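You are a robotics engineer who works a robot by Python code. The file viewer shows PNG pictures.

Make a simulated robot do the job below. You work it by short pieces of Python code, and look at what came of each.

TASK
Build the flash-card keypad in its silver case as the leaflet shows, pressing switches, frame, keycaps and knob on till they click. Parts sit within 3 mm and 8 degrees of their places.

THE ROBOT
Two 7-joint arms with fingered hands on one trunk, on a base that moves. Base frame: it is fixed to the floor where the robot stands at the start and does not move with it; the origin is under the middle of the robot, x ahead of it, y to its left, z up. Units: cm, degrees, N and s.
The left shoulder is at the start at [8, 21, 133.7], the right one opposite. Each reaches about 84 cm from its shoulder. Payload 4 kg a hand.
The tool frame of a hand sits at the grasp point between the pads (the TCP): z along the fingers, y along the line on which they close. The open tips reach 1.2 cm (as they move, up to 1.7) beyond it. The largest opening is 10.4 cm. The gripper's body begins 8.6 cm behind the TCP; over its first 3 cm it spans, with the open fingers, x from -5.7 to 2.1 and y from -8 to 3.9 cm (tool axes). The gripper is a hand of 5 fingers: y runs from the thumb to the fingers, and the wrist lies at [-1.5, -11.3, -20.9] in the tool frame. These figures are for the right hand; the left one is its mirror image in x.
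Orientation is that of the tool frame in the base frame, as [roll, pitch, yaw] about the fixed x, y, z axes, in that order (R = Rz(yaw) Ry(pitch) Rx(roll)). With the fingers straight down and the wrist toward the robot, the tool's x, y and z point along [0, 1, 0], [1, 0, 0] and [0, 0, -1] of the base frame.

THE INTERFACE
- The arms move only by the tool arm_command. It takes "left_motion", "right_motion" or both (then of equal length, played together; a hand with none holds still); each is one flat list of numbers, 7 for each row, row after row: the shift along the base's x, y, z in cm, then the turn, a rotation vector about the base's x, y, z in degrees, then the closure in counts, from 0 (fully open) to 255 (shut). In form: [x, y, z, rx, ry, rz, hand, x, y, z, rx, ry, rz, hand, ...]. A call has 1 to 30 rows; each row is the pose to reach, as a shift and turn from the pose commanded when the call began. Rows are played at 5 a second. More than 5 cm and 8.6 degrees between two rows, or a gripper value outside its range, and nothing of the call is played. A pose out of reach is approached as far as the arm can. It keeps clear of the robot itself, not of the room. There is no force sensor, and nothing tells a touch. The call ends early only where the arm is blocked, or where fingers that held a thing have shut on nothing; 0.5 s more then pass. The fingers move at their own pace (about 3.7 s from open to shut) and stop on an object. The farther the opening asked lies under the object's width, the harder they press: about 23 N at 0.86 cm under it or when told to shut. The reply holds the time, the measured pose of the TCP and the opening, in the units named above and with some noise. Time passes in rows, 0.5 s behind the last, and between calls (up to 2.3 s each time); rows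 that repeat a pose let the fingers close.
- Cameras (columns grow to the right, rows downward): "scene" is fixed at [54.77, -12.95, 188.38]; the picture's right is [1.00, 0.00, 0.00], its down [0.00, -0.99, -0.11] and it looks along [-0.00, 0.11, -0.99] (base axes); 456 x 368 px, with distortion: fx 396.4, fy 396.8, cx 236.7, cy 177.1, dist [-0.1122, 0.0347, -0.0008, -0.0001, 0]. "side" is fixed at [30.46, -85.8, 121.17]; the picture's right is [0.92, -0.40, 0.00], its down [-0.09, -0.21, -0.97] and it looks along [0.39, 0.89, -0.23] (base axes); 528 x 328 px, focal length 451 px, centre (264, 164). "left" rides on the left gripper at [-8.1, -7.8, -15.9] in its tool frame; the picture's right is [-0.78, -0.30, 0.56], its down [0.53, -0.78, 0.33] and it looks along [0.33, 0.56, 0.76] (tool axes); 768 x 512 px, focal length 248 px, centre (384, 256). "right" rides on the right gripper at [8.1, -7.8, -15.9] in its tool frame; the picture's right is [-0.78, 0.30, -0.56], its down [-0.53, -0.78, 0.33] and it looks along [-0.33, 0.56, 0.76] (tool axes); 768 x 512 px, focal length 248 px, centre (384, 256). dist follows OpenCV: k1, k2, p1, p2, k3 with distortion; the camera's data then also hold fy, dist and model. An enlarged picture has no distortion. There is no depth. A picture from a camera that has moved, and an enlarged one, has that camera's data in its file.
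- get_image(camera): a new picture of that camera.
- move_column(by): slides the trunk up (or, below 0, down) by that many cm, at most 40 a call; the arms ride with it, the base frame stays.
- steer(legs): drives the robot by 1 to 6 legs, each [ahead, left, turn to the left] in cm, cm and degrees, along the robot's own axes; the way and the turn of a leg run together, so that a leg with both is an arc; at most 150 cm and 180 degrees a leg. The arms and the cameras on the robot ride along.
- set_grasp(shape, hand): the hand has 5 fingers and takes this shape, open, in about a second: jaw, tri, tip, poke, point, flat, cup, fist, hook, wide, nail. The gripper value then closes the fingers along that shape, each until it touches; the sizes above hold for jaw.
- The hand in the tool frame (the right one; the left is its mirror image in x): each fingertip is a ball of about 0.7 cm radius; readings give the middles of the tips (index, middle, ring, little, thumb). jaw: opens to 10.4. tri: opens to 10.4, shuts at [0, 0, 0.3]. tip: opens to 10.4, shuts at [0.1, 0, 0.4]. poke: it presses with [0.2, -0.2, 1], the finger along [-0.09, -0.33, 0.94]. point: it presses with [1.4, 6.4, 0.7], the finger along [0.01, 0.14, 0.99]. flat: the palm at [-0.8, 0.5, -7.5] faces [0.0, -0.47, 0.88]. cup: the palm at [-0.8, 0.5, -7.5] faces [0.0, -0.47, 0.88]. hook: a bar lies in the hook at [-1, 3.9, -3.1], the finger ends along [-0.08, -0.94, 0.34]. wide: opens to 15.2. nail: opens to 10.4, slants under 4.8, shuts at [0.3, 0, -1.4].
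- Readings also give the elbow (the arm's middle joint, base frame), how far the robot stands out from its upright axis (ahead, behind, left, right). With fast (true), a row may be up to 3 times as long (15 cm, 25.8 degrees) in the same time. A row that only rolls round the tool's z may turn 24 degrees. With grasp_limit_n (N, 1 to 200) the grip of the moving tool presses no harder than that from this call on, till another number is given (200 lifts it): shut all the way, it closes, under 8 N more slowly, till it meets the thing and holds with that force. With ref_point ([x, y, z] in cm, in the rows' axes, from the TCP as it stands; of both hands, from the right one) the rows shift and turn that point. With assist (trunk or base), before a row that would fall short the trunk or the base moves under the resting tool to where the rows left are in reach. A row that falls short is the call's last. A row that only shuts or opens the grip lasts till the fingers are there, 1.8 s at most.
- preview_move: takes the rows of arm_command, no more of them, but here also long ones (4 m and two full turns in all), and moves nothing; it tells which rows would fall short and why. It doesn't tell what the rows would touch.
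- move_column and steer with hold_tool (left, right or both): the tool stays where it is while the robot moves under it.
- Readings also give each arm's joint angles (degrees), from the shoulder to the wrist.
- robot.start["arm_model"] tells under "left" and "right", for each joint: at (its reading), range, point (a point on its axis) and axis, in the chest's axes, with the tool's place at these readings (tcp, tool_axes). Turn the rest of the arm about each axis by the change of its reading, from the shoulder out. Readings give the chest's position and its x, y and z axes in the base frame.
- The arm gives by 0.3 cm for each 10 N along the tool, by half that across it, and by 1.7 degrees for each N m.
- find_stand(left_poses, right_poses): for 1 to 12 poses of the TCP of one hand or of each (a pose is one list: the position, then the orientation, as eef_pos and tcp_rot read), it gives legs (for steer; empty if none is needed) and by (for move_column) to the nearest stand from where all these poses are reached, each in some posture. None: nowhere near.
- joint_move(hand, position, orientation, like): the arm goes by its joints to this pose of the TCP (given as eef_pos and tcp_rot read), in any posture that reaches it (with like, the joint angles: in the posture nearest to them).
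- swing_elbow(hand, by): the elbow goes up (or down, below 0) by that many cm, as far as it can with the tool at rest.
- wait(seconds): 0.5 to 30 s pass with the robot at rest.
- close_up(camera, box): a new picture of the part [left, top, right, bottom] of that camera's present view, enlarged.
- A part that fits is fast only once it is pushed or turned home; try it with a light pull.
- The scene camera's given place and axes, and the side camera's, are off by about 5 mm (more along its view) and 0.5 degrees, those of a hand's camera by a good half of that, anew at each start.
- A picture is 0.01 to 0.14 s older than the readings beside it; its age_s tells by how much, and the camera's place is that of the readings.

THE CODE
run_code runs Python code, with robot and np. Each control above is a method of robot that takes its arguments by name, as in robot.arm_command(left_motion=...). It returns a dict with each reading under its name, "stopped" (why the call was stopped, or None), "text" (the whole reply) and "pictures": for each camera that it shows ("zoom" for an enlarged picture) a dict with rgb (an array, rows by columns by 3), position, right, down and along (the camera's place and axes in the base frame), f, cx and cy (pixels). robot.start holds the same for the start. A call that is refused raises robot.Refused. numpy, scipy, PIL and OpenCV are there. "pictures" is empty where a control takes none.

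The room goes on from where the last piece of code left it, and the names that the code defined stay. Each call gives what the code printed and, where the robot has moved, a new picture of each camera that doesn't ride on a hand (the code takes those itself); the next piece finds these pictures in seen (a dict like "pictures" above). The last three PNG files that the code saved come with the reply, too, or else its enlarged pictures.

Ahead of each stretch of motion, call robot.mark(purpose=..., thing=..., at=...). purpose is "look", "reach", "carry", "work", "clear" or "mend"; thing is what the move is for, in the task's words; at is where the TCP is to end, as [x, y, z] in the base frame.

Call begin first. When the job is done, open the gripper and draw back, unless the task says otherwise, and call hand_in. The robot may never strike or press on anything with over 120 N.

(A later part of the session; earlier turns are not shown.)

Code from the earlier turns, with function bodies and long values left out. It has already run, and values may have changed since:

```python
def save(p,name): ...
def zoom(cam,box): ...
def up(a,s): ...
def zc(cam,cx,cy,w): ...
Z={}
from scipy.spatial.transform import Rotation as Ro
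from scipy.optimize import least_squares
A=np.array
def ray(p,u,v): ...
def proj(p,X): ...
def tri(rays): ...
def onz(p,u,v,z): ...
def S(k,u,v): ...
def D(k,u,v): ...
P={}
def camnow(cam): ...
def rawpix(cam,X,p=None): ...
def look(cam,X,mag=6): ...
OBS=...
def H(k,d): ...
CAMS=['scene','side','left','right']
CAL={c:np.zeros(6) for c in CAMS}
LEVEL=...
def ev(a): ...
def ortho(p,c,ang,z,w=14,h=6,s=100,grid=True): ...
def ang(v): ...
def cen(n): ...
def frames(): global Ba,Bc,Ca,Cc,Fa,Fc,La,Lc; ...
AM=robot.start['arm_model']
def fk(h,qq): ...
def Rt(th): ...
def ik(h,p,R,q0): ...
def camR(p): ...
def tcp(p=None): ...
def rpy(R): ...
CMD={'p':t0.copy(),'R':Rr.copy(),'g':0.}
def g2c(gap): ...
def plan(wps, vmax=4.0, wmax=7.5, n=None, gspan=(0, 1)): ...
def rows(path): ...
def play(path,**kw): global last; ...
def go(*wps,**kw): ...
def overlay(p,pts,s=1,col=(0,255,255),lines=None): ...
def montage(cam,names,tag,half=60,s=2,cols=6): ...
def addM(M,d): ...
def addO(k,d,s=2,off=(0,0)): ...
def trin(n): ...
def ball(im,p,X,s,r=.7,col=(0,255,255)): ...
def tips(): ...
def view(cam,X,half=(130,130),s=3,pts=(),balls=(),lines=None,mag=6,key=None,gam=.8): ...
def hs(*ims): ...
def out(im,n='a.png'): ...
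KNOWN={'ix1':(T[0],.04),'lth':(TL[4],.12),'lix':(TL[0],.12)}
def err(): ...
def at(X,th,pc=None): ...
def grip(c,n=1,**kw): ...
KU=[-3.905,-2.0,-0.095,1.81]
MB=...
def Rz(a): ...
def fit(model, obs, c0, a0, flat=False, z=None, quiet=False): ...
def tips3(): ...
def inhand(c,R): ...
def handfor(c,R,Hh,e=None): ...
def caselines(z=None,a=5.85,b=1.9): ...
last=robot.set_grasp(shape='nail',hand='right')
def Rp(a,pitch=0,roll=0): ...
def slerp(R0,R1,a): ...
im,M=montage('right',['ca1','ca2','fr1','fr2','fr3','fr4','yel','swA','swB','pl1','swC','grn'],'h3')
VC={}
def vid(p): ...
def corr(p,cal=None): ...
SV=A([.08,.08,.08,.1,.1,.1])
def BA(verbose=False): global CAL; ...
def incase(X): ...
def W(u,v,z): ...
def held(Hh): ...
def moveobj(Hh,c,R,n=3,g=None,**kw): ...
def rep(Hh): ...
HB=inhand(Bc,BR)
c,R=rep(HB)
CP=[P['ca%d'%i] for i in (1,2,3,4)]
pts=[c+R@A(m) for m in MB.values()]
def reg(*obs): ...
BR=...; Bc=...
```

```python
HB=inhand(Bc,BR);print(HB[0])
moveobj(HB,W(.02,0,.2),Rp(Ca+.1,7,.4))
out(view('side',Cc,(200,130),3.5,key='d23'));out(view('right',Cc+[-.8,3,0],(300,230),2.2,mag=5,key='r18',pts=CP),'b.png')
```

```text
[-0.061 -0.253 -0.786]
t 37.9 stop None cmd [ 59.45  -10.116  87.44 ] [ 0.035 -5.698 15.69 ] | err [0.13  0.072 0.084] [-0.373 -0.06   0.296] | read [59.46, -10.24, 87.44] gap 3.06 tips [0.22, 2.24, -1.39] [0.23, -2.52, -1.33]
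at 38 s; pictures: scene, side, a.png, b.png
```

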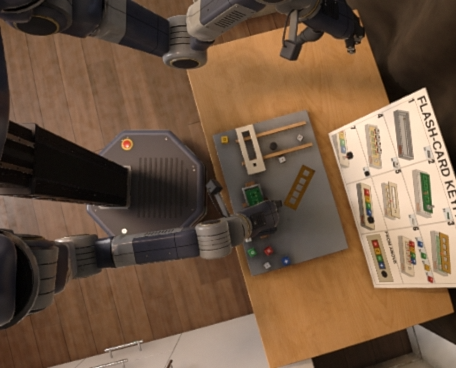

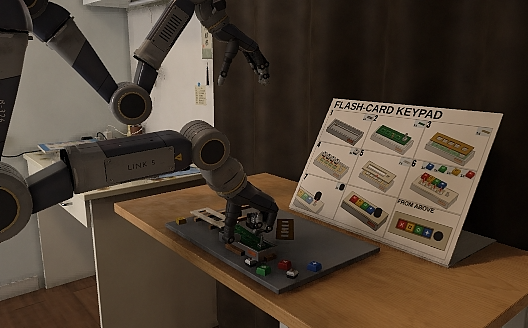

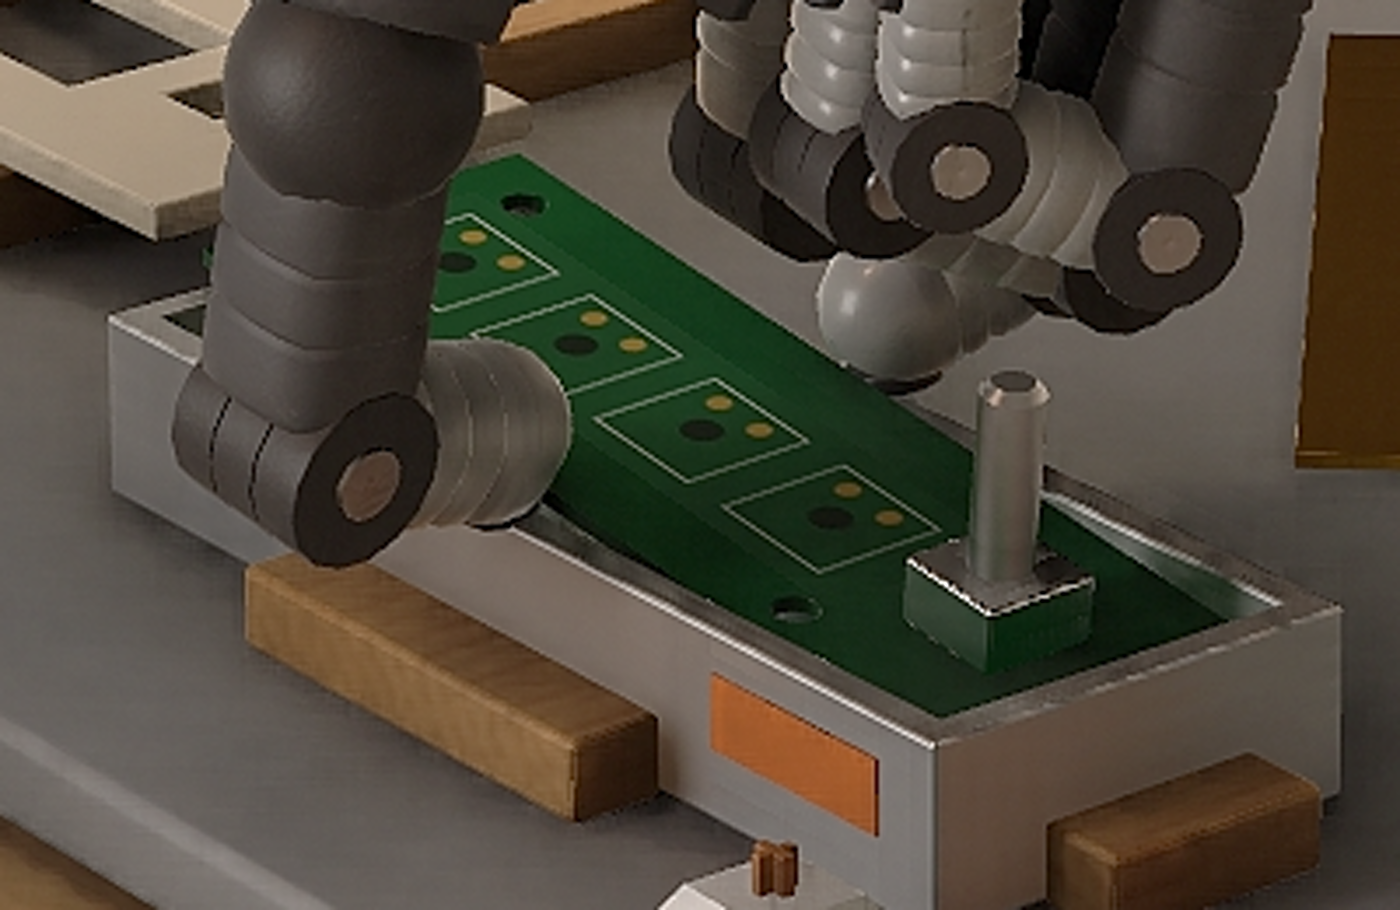

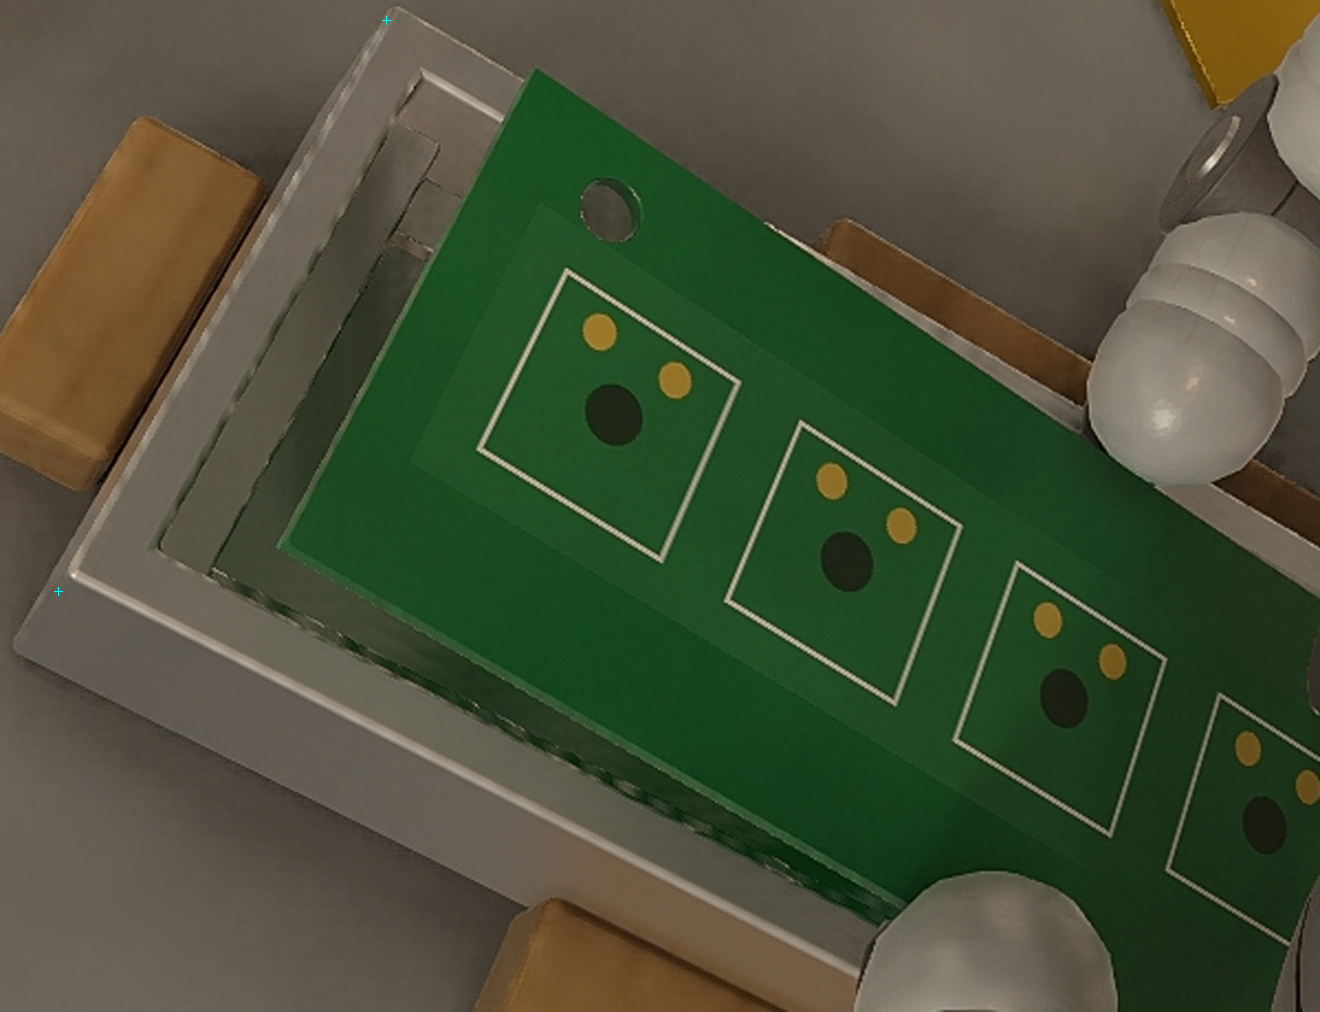

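```python
reg(('r18',2.2,0,dict(ca1=(70,577),ca2=(395,5),pl4=(1218,102))))
Bc,BR=fit(MB,[('d23',3.5,0,dict(c3=(517,154),sh=(1014,381),k0=(455,263),k1=(576,344),k2=(702,430),k3=(831,517))),('r18',2.2,0,dict(c2=(283,542),c3=(538,68),k0=(614,415),k1=(847,562),k2=(1064,698),k3=(1265,825)))],Cc+[0,0,1.2],Ca)
print('centre',incase(Bc),ang(BR[:,0])-Ca)
for n in('c1','c2','c3','c4','h1','h2'): print(n,incase(Bc+BR@A(MB[n])))
```

```text
reg [-0.048  0.077 -0.036 -0.045  0.001  0.003] [-0.4 -0.3 -0.1  0.8  0.6 -0.1]
fit [ 59.303 -10.3    88.284   1.402   7.095 -73.651] sd [0.012 0.009 0.013 0.657 0.216 0.169] res [ 0.7 -0.1 -0.5  0.4  0.  -0.4  0.1  0.  -0.1 -0.2  0.   0.   0.6  0.5 -0.6  0.4 -0.5 -0.5 -0.1 -0.3  0.  -0.   0.4  0.1]
centre [0.064 0.03  0.198] 0.12967548119890182
c1 [ 5.391 -1.782 -0.509]
c2 [-5.266 -1.807  0.817]
c3 [-5.264  1.842  0.906]
c4 [ 5.394  1.866 -0.421]
h1 [-4.391  1.279  0.784]
h2 [ 2.961 -1.213 -0.193]
at 38 s; pictures: none, as the robot has not moved
```

```python
def dW(u,v,z): return Rz(Ca)@A([u,v,z],float)
p=CMD['p']+dW(-.03,-.03,-.1)
play([(p,CMD['R'],255.),(p,CMD['R'],255.),(p,CMD['R'],g2c(3.9)),(p,CMD['R'],g2c(3.9))])
pts=[W(m[0],m[1],m[2]-1.24) for m in MB.values()]
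out(hs(view('side',Cc,(200,130),2.2,key='d24',pts=pts),view('right',Cc+[-.8,2,0],(330,230),1.5,mag=4,key='r19',pts=CP+pts)))
```

```text
t 39.4 stop None cmd [ 59.412 -10.096  87.34 ] [ 0.035 -5.698 15.69 ] | err [0.029 0.065 0.064] [ 0.221 -0.142  0.281] | read [59.37, -10.17, 87.25] gap 3.97 tips [0.15, 2.6, -1.43] [0.11, -2.88, -1.42]
at 39 s; pictures: scene, side, a.png
```

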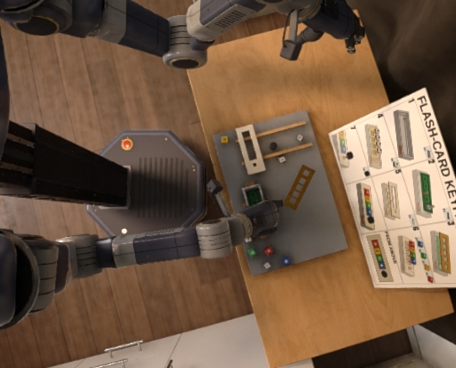

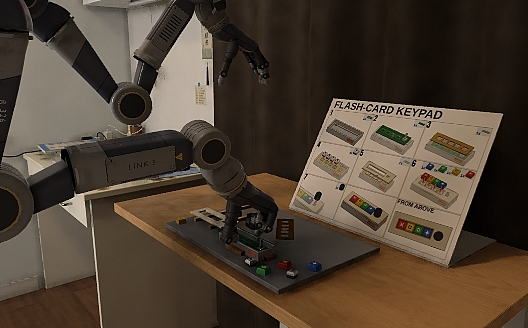

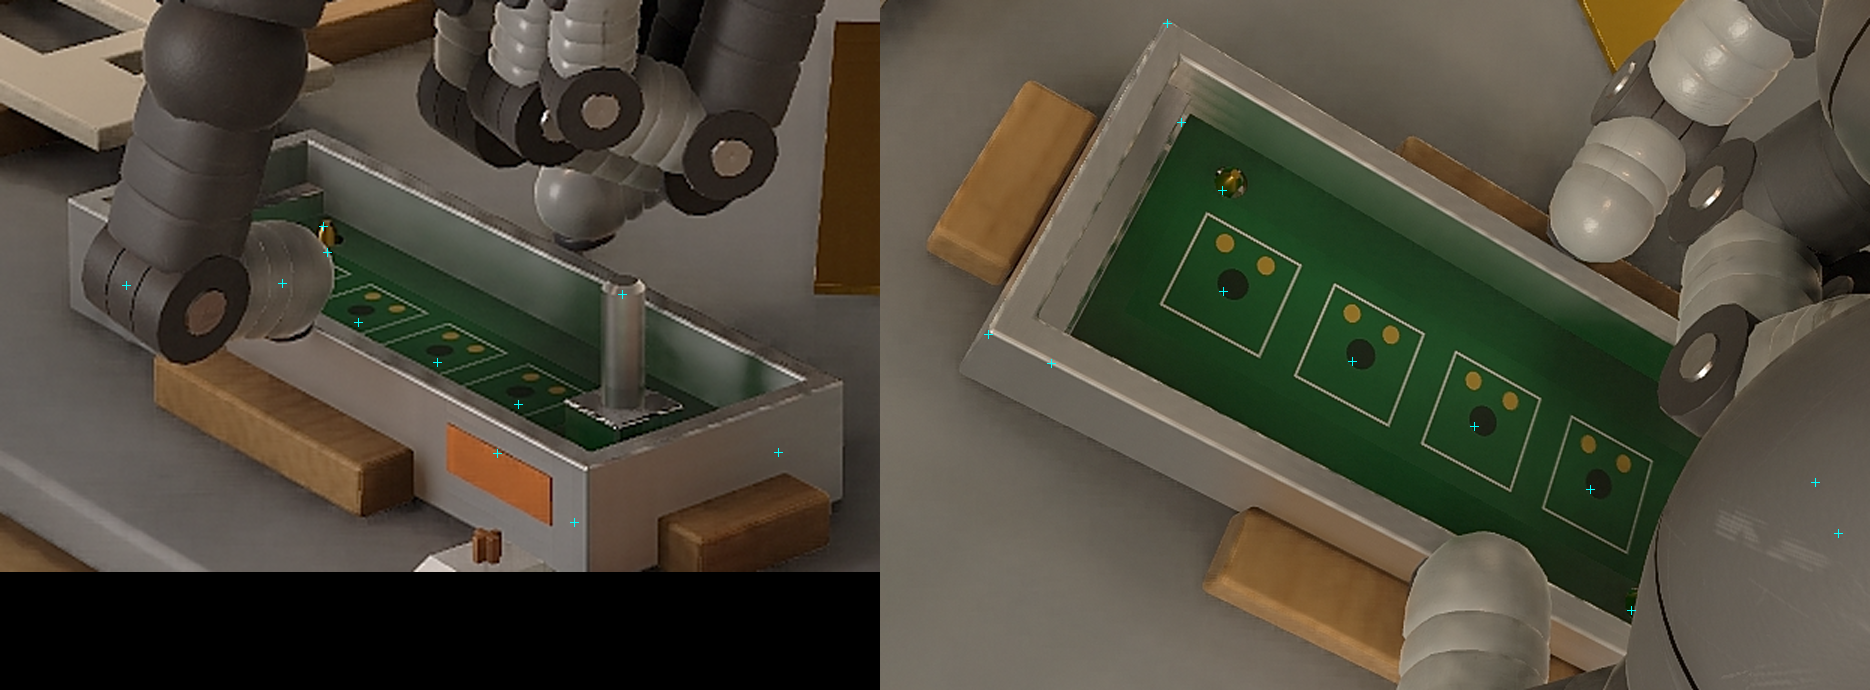

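```python
def tr(*obs): return tri([ray(corr(Z[k]),(u-off)/s,v/s) for k,s,off,(u,v) in obs])[0]
print('floor ledge',incase(tr(('d17',3.5,0,(476,370)),('r13',2.5,0,(736,308)))),'end ledge',incase(tr(('d17',3.5,0,(510,303)),('r13',2.5,0,(795,305)))))
print('shaft',incase(tri([ray(corr(Z['d24']),623/2.2,281/2.2),(W(4.15,0,0),A([0,0,1.]))])[0]))
rng=np.random.default_rng(0)
def best(h,p,th,dx=0,dz=0,dy=0,q0=None):
    rg=A(AM[h]['range']);res=[]
    for i in range(12):
        s=A([0,30,0,60,0,-80,0.])+rng.normal(size=7)*[25,15,40,15,30,15,90]
        x,e=ik(h,A(p)-[15.25+dx,dy,133.65+dz],Rt(th),s);res.append((round(e,1),-np.min(np.minimum(x-rg[:,0],rg[:,1]-x)),list(np.round(x))))
    res.sort();return [(a,round(-b),A(c)) for a,b,c in res[:3]]
for a in [('right',[Cc[0],Cc[1],87.4],Ca-90),('right',[Cc[0],Cc[1],90],Ca-90),('right',[Lc[0],Lc[1],85.5],La+90,8),('right',[Lc[0],Lc[1],85.5],La+90,6,-6),('left',[Cc[0],Cc[1],87.4],Ca-90,0,-10)]:
    print(a,*best(*a),sep='\n   ')
print(last['right_joint angles'])
path=plan([([Lc[0],Lc[1],90],La-90,None),([Lc[0],Lc[1],85.5],La-90,None),([Lc[0],Lc[1],90],La-90,None),([Cc[0],Cc[1],90],Ca-90,None),([Cc[0],Cc[1],87.4],Ca-90,None)],n=30)
print(robot.preview_move(right_motion=rows(path))['text'])
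```

```text
floor ledge [-5.405  1.428 -1.227] end ledge [-5.627  1.983 -0.746]
shaft [4.154 0.005 1.405]
('right', [np.float64(59.256725456695506), np.float64(-10.246581683253394), 87.4], np.float64(-163.78058583248742))
   (np.float64(0.0), 6, array([ -38.,   54.,   70.,   38.,  -62., -109.,  165.]))
   (np.float64(0.0), 1, array([  -3.,   48.,  -47.,   38.,   43., -114., -165.]))
   (np.float64(0.0), 0, array([  -3.,   48.,  -45.,   38.,   41., -115., -166.]))
('right', [np.float64(59.256725456695506), np.float64(-10.246581683253394), 90], np.float64(-163.78058583248742))
   (np.float64(0.0), 0, array([ -40.,   53.,   64.,   43.,  -57., -115.,  163.]))
   (np.float64(0.0), 0, array([   3.,   53.,  -61.,   43.,   57., -115., -160.]))
   (np.float64(0.0), 0, array([ -40.,   53.,   63.,   43.,  -57., -115.,  163.]))
('right', [np.float64(70.11441456949323), np.float64(-4.396674351249026), 85.5], np.float64(153.49782019999415), 8)
   (np.float64(0.0), 15, array([ -11.,   52.,  -15.,   20.,   38., -100., -138.]))
   (np.float64(0.0), 15, array([ -24.,   56.,   59.,   20.,  -31., -100., -150.]))
   (np.float64(0.0), 15, array([ -13.,   52.,   -8.,   20.,   31., -100., -139.]))
('right', [np.float64(70.11441456949323), np.float64(-4.396674351249026), 85.5], np.float64(153.49782019999415), 6, -6)
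   (np.float64(0.0), 17, array([  -1.,   63.,  -68.,   25.,   87.,  -98., -130.]))
   (np.float64(0.0), 15, array([  -2.,   61.,  -60.,   25.,   80., -100., -130.]))
   (np.float64(0.0), 9, array([  -8.,   57.,  -26.,   25.,   49., -106., -133.]))
('left', [np.float64(59.256725456695506), np.float64(-10.246581683253394), 87.4], np.float64(-163.78058583248742), 0, -10)
   (np.float64(0.0), 9, array([ -26.,   65.,  -30.,   22.,   57., -106., -124.]))
   (np.float64(0.0), 8, array([ -27.,   64.,  -23.,   22.,   50., -107., -125.]))
   (np.float64(0.0), 6, array([ -29.,   64.,  -13.,   22.,   41., -109., -126.]))
[4.0, -2.0, -12.5, 96.5, 10.1, -58.9, -7.9]
every row is in reach
right fingertips at the last pose, as now bent (base frame): [[56.7, -11.2, 88.7], [59.1, -9.4, 93.0], [59.0, -7.8, 93.7], [58.7, -6.6, 94.2], [62.0, -9.6, 88.8]]
at 39 s; pictures: scene, side
```

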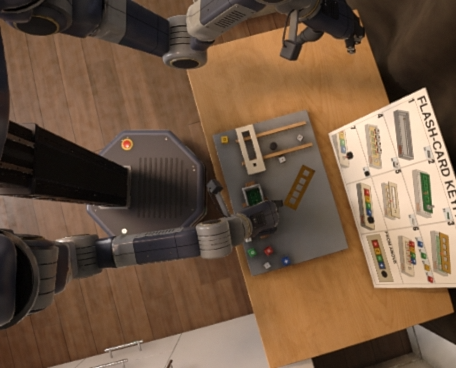

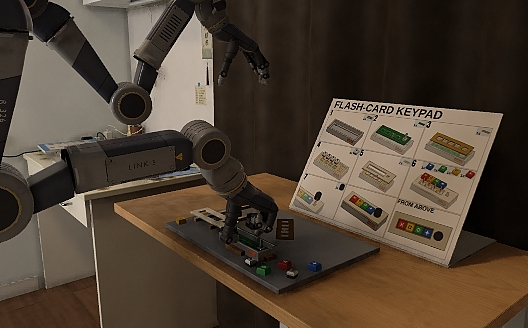

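```python
for tilt in(-5,0,5):
  for dz in (0,3,5):
    R=Rp(Ca,tilt)@Rz(Ca).T@Rt(Ca-90)
    print(tilt,dz,[ (np.round(x),round(e,2)) for x,e in [ik('right',A([Cc[0],Cc[1],z])-[15.25,0,133.65+dz],R,A([-38.,54,70,38,-62,-109,165])) for z in(87.4,89.6)]])
th=La-90
g=Lc+.15*ev(th)-.17*ev(th+90)-[.04,.07,0];g[2]=85.4
robot.mark(purpose='reach',thing='switch plate',at=list(g))
path=plan([(CMD['p']+[0,0,2.6],None,g2c(4.3)),(g+[-.5,-.3,3.2],th-.15,g2c(4.6)),(g+[0,0,.9],th-.15,g2c(4.6))],vmax=1.8,wmax=7)
play(path)
LP=[P['pl%d'%i] for i in(1,2,3,4)]
out(hs(view('side',Lc,(150,110),2.5,pts=LP),view('right',Lc,(330,256),1.4,mag=4,pts=LP+[Lc])))
```

```text
-5 0 [(array([ -40.,   54.,   68.,   37.,  -64., -109.,  169.]), np.float64(0.0)), (array([ -42.,   55.,   68.,   42.,  -64., -112.,  167.]), np.float64(0.0))]
-5 3 [(array([ -37.,   55.,   77.,   29.,  -72., -102.,  172.]), np.float64(0.0)), (array([ -39.,   54.,   69.,   35.,  -64., -108.,  170.]), np.float64(0.0))]
-5 5 [(array([-36.,  58.,  95.,  27., -89., -95., 172.]), np.float64(0.55)), (array([ -37.,   55.,   74.,   30.,  -69., -103.,  172.]), np.float64(0.0))]
0 0 [(array([ -38.,   54.,   70.,   38.,  -62., -109.,  165.]), np.float64(0.0)), (array([ -40.,   55.,   69.,   43.,  -63., -113.,  163.]), np.float64(0.0))]
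0 3 [(array([ -35.,   54.,   70.,   30.,  -62., -105.,  168.]), np.float64(0.0)), (array([ -38.,   54.,   70.,   36.,  -62., -108.,  166.]), np.float64(0.0))]
0 5 [(array([ -31.,   53.,   70.,   24.,  -62., -101.,  171.]), np.float64(0.0)), (array([ -35.,   54.,   70.,   31.,  -62., -105.,  168.]), np.float64(0.0))]
5 0 [(array([ -37.,   55.,   71.,   38.,  -61., -110.,  161.]), np.float64(0.0)), (array([ -38.,   55.,   71.,   43.,  -61., -113.,  159.]), np.float64(0.0))]
5 3 [(array([ -33.,   54.,   71.,   31.,  -60., -105.,  164.]), np.float64(0.0)), (array([ -36.,   54.,   71.,   36.,  -60., -109.,  161.]), np.float64(0.0))]
5 5 [(array([ -30.,   53.,   71.,   24.,  -61., -102.,  167.]), np.float64(0.0)), (array([ -33.,   54.,   71.,   31.,  -60., -105.,  164.]), np.float64(0.0))]
t 42.1 stop None cmd [70.133 -4.686 86.3  ] [  0.      0.    -26.652] | err [-0.031  0.085  0.027] [0.064 0.11  0.284] | read [69.96, -4.68, 86.35] gap 4.5 tips [0.05, 2.97, -1.29] [0.1, -3.08, -1.53]
at 42 s; pictures: scene, side, a.png
```

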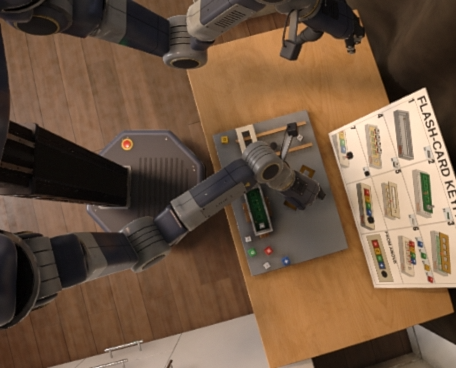

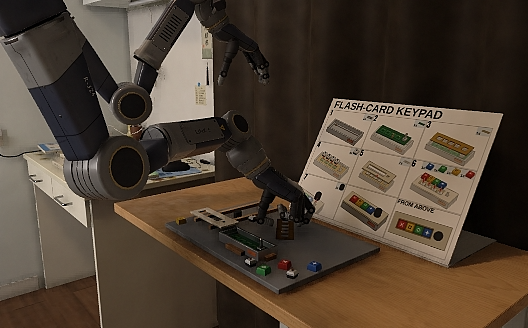

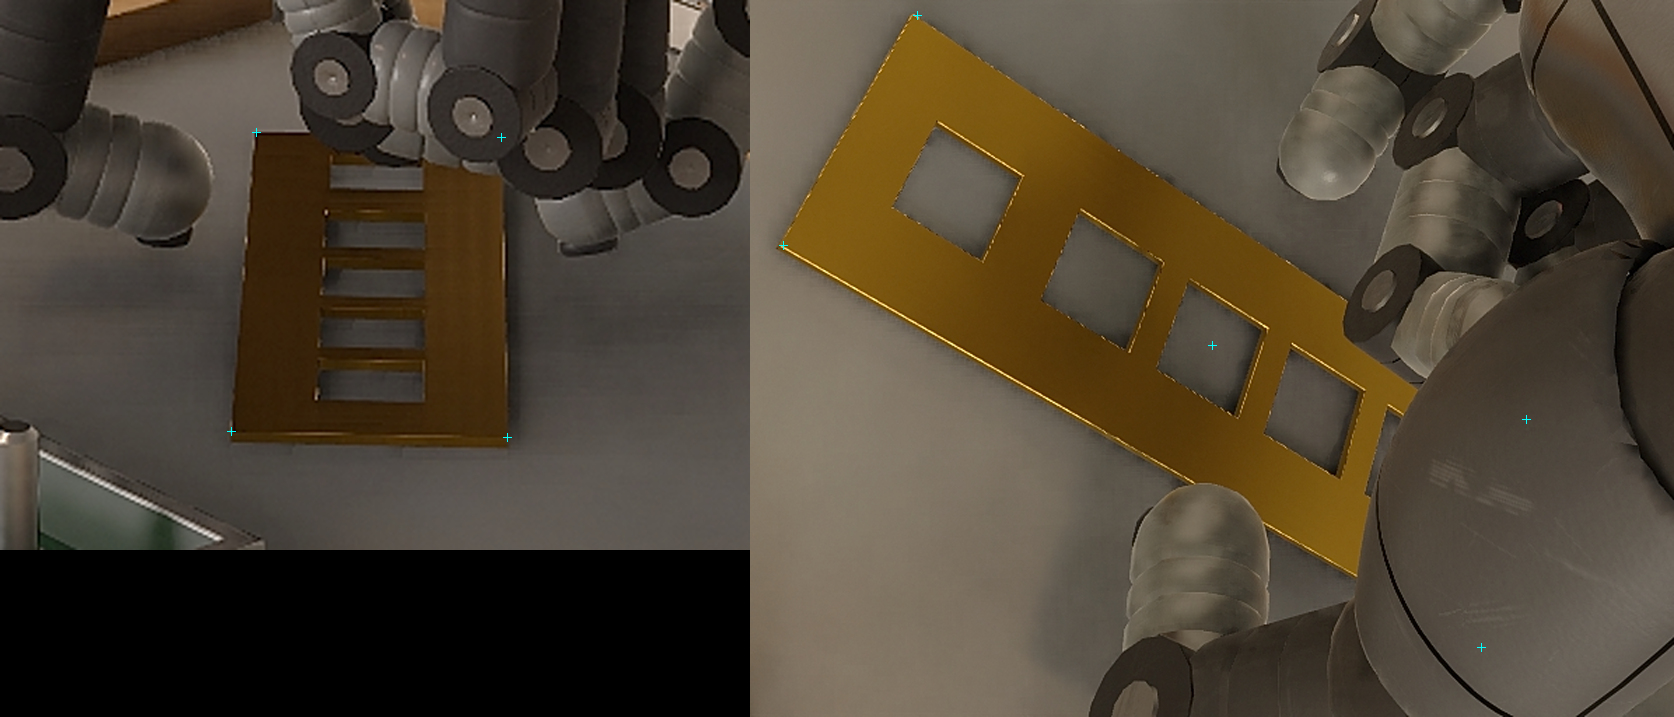

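```python
R=CMD['R'];c=CMD['g']
play([(g+[0,0,.35],R,c),(g,R,c),(g,R,c),(g,R,255.),(g,R,255.)],grasp_limit_n=5)
if 2.9<last['right_finger_gap']<3.3:
    robot.mark(purpose='carry',thing='switch plate',at=[Cc[0],Cc[1],87.4])
    go((CMD['p']+[0,0,1.6],None,None),n=3)
X=Lc+[0,0,1.3]
out(hs(view('side',X,(120,110),3,key='d25'),view('right',X,(330,256),1.6,mag=4,key='r20')))
```

```text
t 44.3 stop None cmd [70.133 -4.686 85.4  ] [  0.      0.    -26.652] | err [0.092 0.057 0.181] [-0.205  0.093  0.309] | read [70.2, -4.81, 85.56] gap 3.14 tips [0.2, 2.22, -1.48] [0.22, -2.49, -1.33]
t 45.4 stop None cmd [70.133 -4.686 87.   ] [  0.      0.    -26.652] | err [ 0.058  0.013 -0.019] [0.004 0.007 0.294] | read [70.14, -4.89, 87.03] gap 3.03 tips [0.18, 2.19, -1.29] [0.22, -2.49, -1.33]
at 45 s; pictures: scene, side, a.png
```

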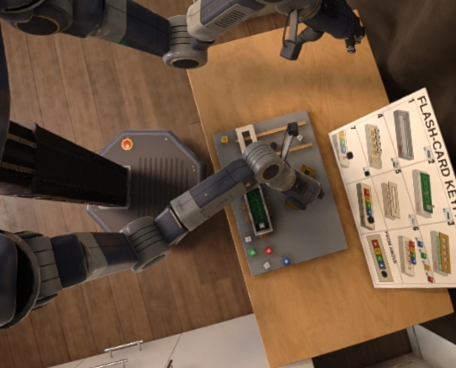

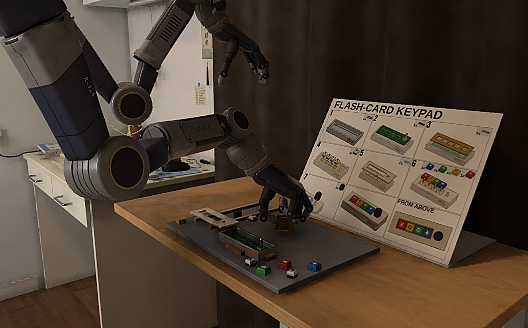

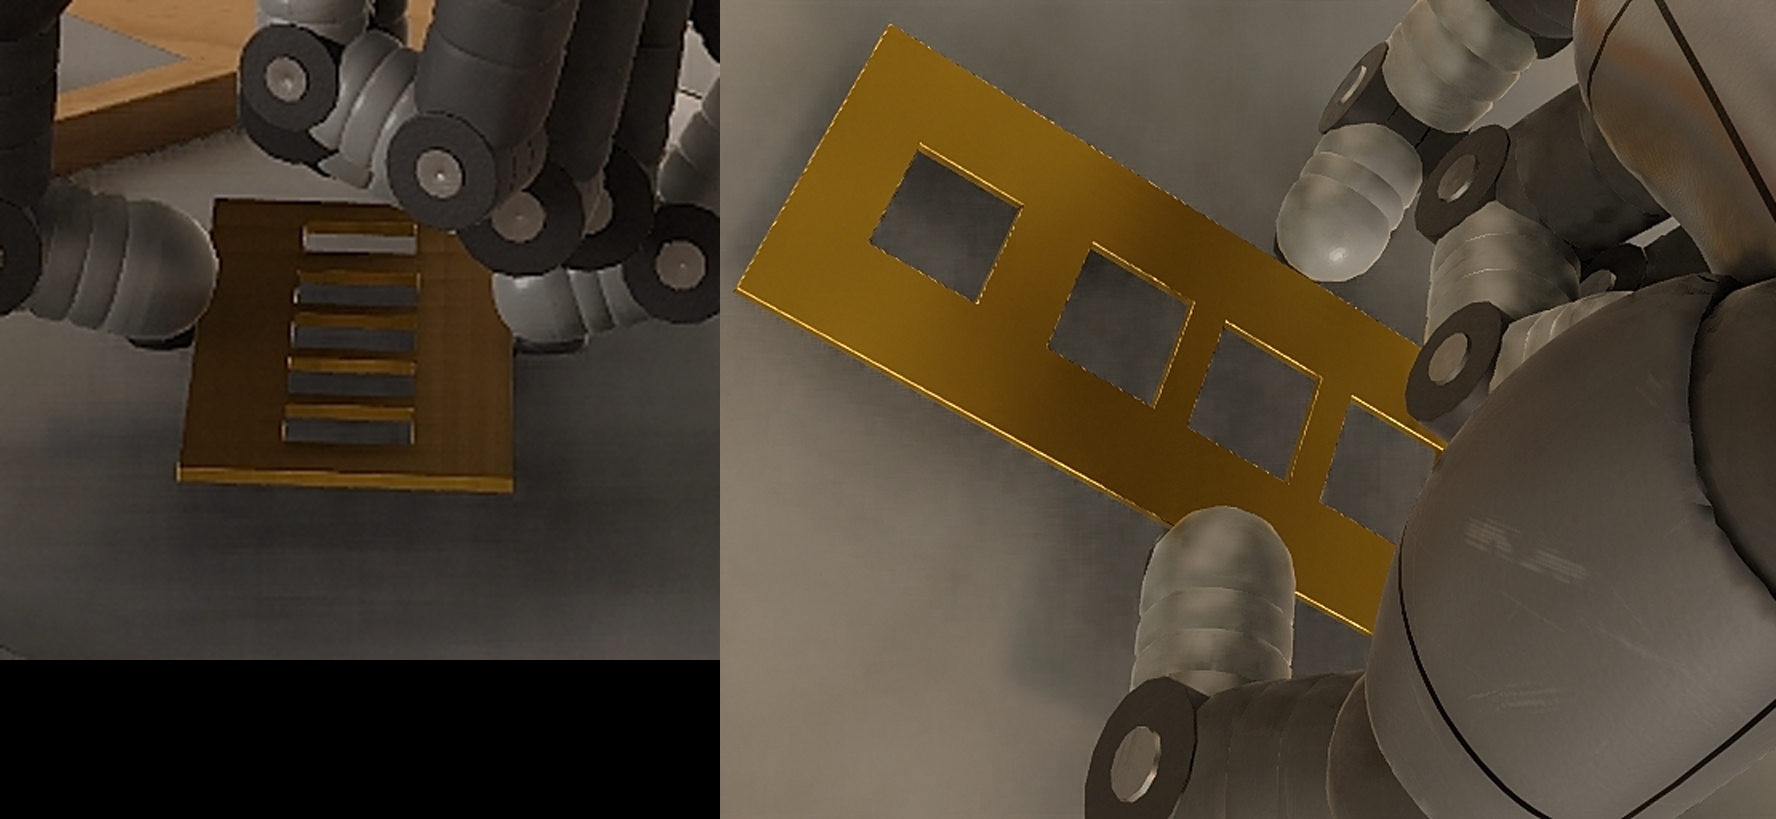

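```python
ML=dict(c1=(5.8,1.845,0),c2=(5.8,-1.845,0),c3=(-5.8,-1.845,0),c4=(-5.8,1.845,0))
for i,(u,h) in enumerate([(k,.735) for k in KU]+[(4.15,.7)]):
    for n,(a,b) in zip('abcd',((1,1),(1,-1),(-1,-1),(-1,1))): ML['%s%d_'%(n,i)]=(u+a*h,b*h,0)
Lh,LR=fit(ML,[('d25',3,0,dict(c1=(215,198),c4=(178,464),c3=(514,478))),('r20',1.6,720,dict(c1=(737,289),c2=(890,22),a4_=(869,241),b4_=(921,142),c4_=(1023,207),d4_=(978,304),a3_=(1047,346),b3_=(1094,241),c3_=(1195,302),d3_=(1156,408),a2_=(1187,425),b2_=(1226,320),c2_=(1322,378),d2_=(1289,483)))],Lc+[0,0,1.3],La)
HL=inhand(Lh,LR);print(HL[0])
p1,R1=handfor(W(-.05,0,2.45),Rp(Ca,5),HL,e=A([.03,.06,.05]));print(p1,rpy(R1))
path=plan([(CMD['p']+[-.5,-.3,2.2],slerp(CMD['R'],R1,.12),None),(p1+[2.5,1.2,.2],slerp(CMD['R'],R1,.85),None),(p1,R1,None)],vmax=1.5,wmax=6)
print(len(path),robot.preview_move(right_motion=rows(path))['text'])
```

```text
fit [70.074 -4.421 87.782  1.232  4.934 62.97 ] sd [0.009 0.012 0.018 0.525 0.209 0.139] res [ 1.4 -0.2  1.  -0.   0.4  0.5 -0.8 -1.3 -0.3  0.2 -1.4  0.3 -0.6 -0.2  1.  -1.2 -0.2  0.5 -0.3  0.6 -0.5 -0.1  0.6  0.1 -0.1  0.6  0.1  0.9  0.1  0.   1.2
  0.1  0.9  1.2]
[ 0.173 -0.217 -0.801]
[ 58.938 -10.16   89.689] [  -1.223    0.089 -163.003]
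25 every row is in reach
right fingertips at the last pose, as now bent (base frame): [[56.9, -11.1, 91.0], [59.0, -9.3, 95.3], [58.8, -7.7, 96.0], [58.5, -6.5, 96.5], [61.4, -9.7, 91.0]]
at 45 s; pictures: scene, side
```

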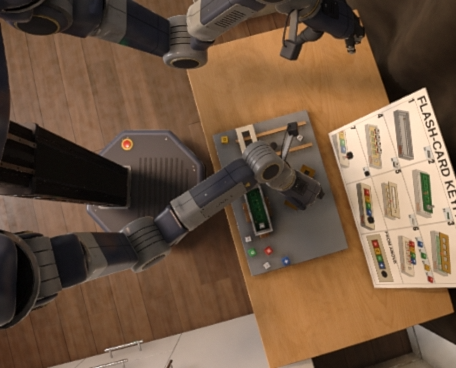

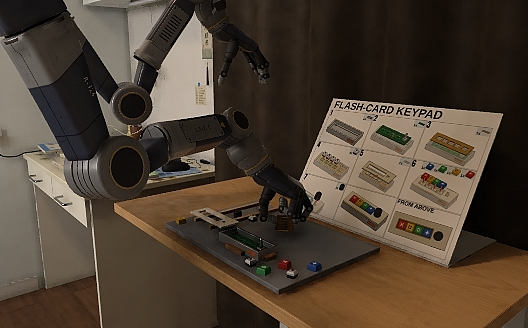

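```python
play(path);print(last['right_joint angles'],last['chest position'])
c,R=rep(HL);pts=[c+R@A(ML[n]) for n in('c1','c2','c3','c4')]
out(view('side',Cc+[0,0,.8],(200,140),3.2,key='d26',pts=pts));out(view('right',W(2.5,0,1),(384,256),1.9,mag=4,key='r21',pts=CP+pts),'b.png')
```

```text
t 50.8 stop None cmd [ 58.938 -10.16   89.689] [  -1.223    0.089 -163.003] | err [-0.123  0.108  0.13 ] [-0.094 -0.118  0.135] | read [58.82, -10.25, 89.65] gap 3.03 tips [0.18, 2.19, -1.29] [0.01, -2.52, -1.35]
[-40.2, 52.9, 63.7, 43.8, -57.7, -115.5, 162.7] [15.23, 0.1, 133.67]
held [-0.141 -0.132  2.53 ] [-0.093  4.881  0.127]
at 51 s; pictures: scene, side, a.png, b.png
```

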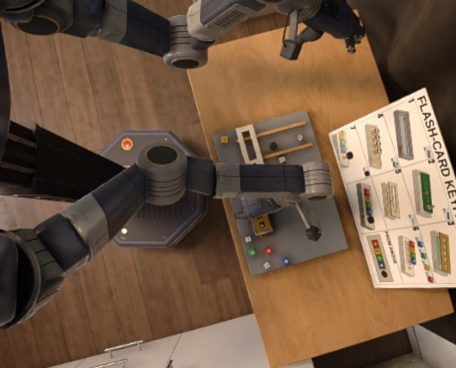

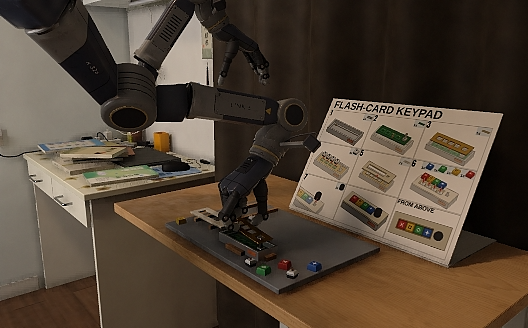

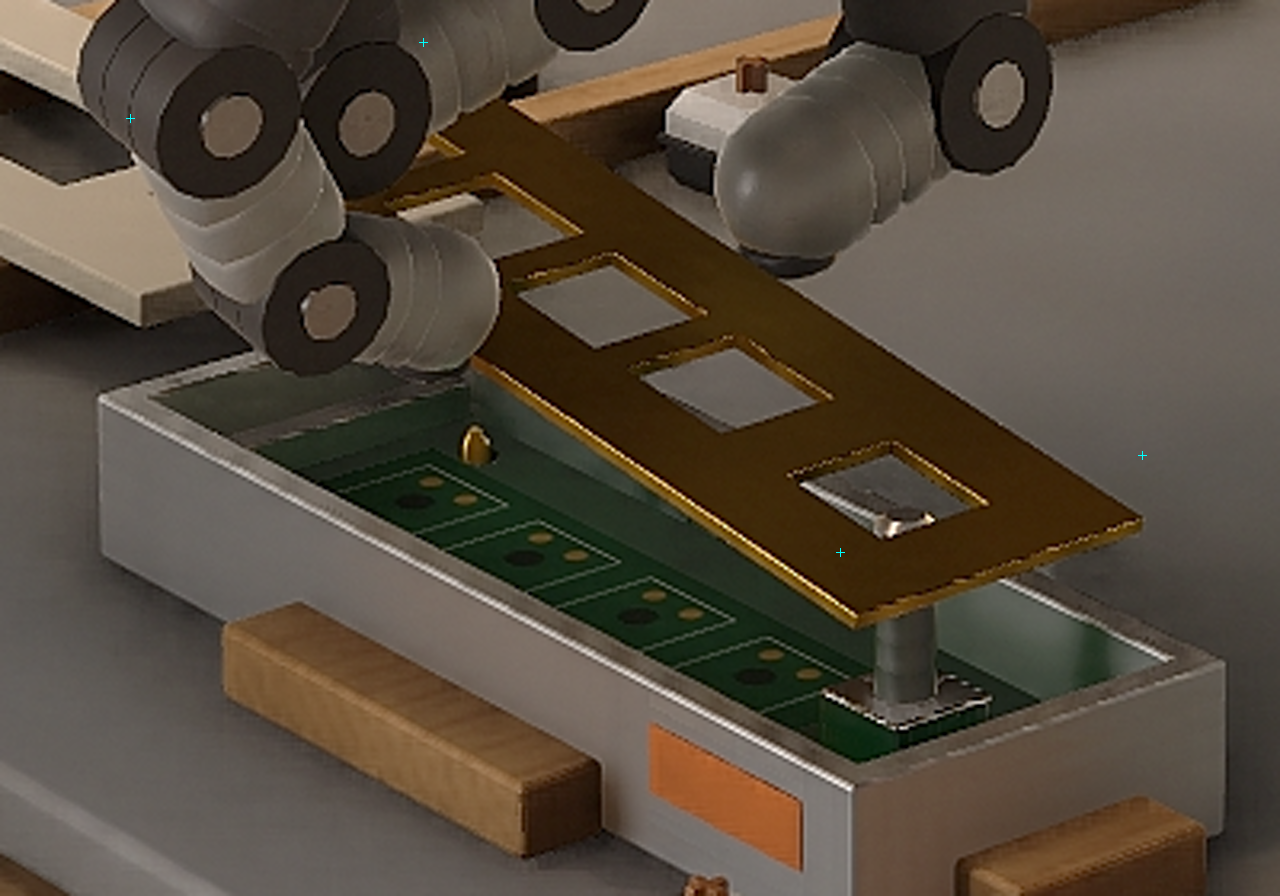

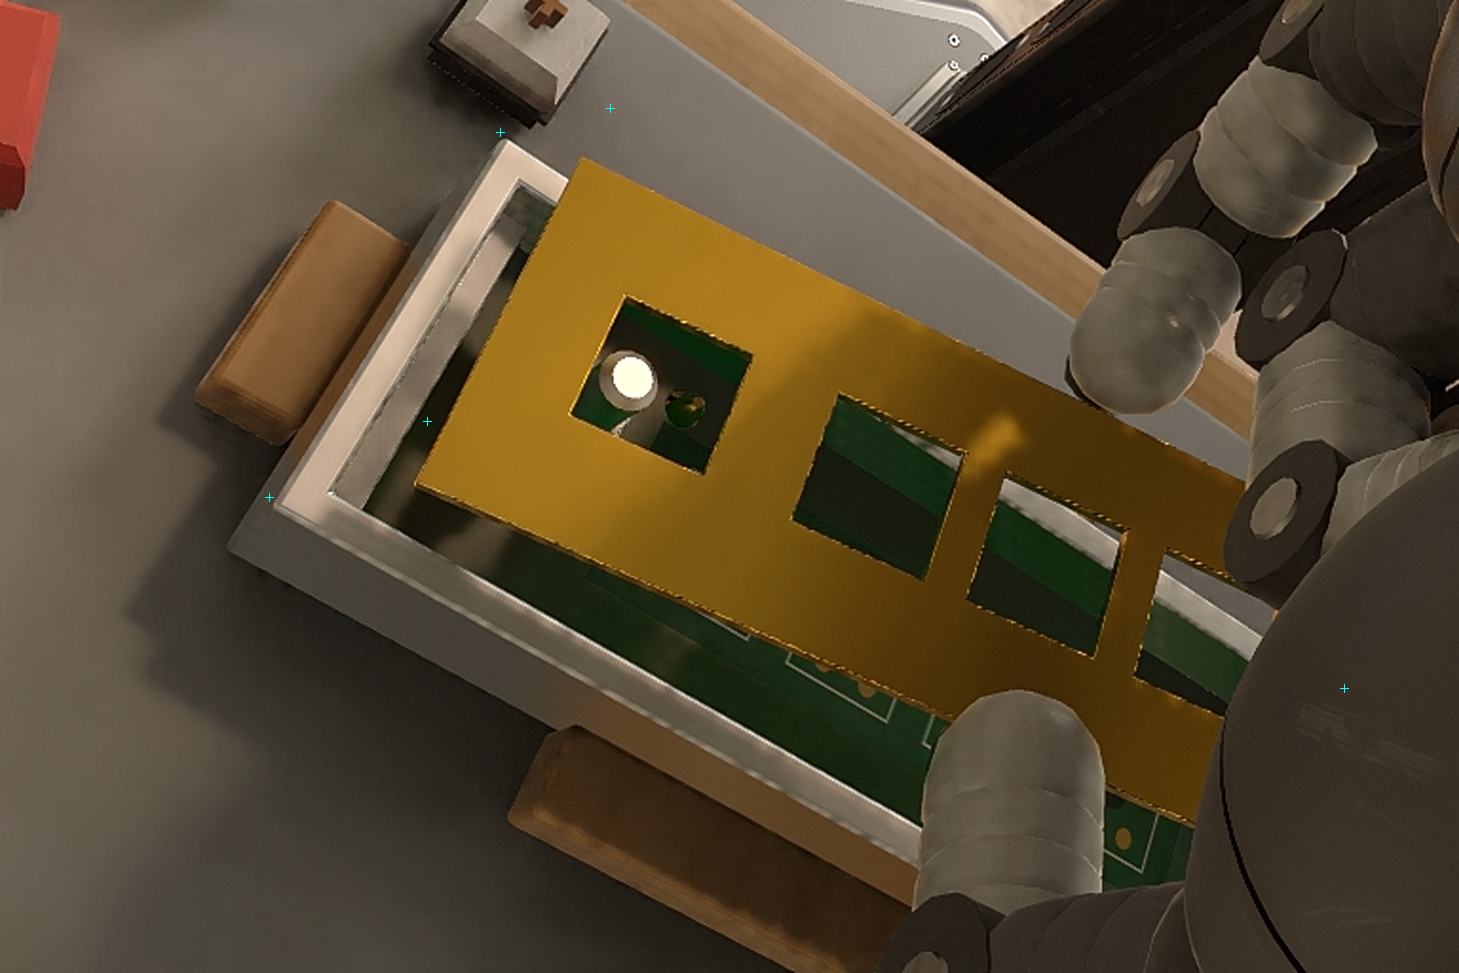

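```python
P['shaftC']=W(4.154,0.005,1.405)
reg(('r21',1.9,0,dict(ca3=(273,506),ca4=(506,138),swC=(551,8),shaftC=(633,377))))
Lh,LR=fit(ML,[('d26',3.2,0,dict(c1=(1143,518),c2=(859,616),a4_=(990,503),b4_=(886,539),c4_=(785,474),d4_=(892,439),a3_=(834,398),b3_=(724,432),d3_=(737,335),a2_=(707,314),b2_=(598,348),d2_=(613,253))),('r21',1.9,0,dict(c1=(416,484),c2=(583,156),a4_=(569,413),b4_=(626,294),c4_=(755,353),d4_=(705,475),a3_=(791,518),b3_=(839,392),c3_=(967,452),d3_=(925,581),a2_=(966,600),b2_=(1005,471),c2_=(1128,530),d2_=(1095,659)))],W(0,0,2.4),Ca)
def show(c,R,M,ns):
    print('centre',incase(c),Ro.from_matrix(Rz(Ca).T@R).as_euler('xyz',degrees=True))
    for n in ns: print(n,incase(c+R@A(M[n])))
show(Lh,LR,ML,['c1','c2','c3','c4']);HL=inhand(Lh,LR);print(HL[0])
```

```text
reg [-0.033 -0.056 -0.022  0.052 -0.02   0.012] [ 0.6 -0.2 -0.3  0.8  0.1 -1.7 -0.6  0.8]
fit [ 58.982 -10.141  90.414  -1.348   9.843 -70.73 ] sd [0.01  0.008 0.014 0.497 0.233 0.16 ] res [-0.  -0.2 -0.8 -0.9 -0.4 -0.3 -1.8 -0.4 -0.5 -0.5 -0.1 -0.3 -0.3 -0.5 -1.5 -0.  -0.6 -1.  -0.2 -0.4 -1.6 -0.4 -0.6 -0.9 -0.1 -0.9 -0.9  0.4 -0.9  1.1 -0.6
 -0.3 -0.2  0.6 -0.7  1.2 -1.2  0.9 -0.6 -0.5 -0.2 -0.  -0.6  0.4 -1.2  0.  -0.4 -0.5 -0.3 -0.6 -1.1 -0.1]
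centre [-0.178 -0.234  2.329] [-1.348  9.843  3.051]
c1 [5.423 1.912 1.294]
c2 [ 5.634 -1.771  1.38 ]
c3 [-5.779 -2.38   3.363]
c4 [-5.99   1.303  3.277]
[ 0.135 -0.12  -0.597]
at 51 s; pictures: none, as the robot has not moved
```

```python
moveobj(HL,W(.0,0,1.1),Rp(Ca,7),n=4)
c,R=rep(HL);pts=[c+R@A(ML[n]) for n in('c1','c2')]
out(view('side',Cc+[0,0,.8],(200,140),3.2,key='d27',pts=pts));out(view('right',W(3.5,0,.5),(384,256),1.9,mag=5,key='r22',pts=CP+pts),'b.png')
```

```text
t 52.7 stop None cmd [ 59.239 -10.281  88.451] [   0.228   -2.697 -166.285] | err [-0.041 -0.017  0.117] [-0.035 -0.011  0.066] | read [59.16, -10.44, 88.47] gap 3.06 tips [0.18, 2.19, -1.29] [0.04, -2.53, -1.44]
held [0.144 0.043 1.087] [ 0.07   7.108 -0.055]
at 53 s; pictures: scene, side, a.png, b.png
```

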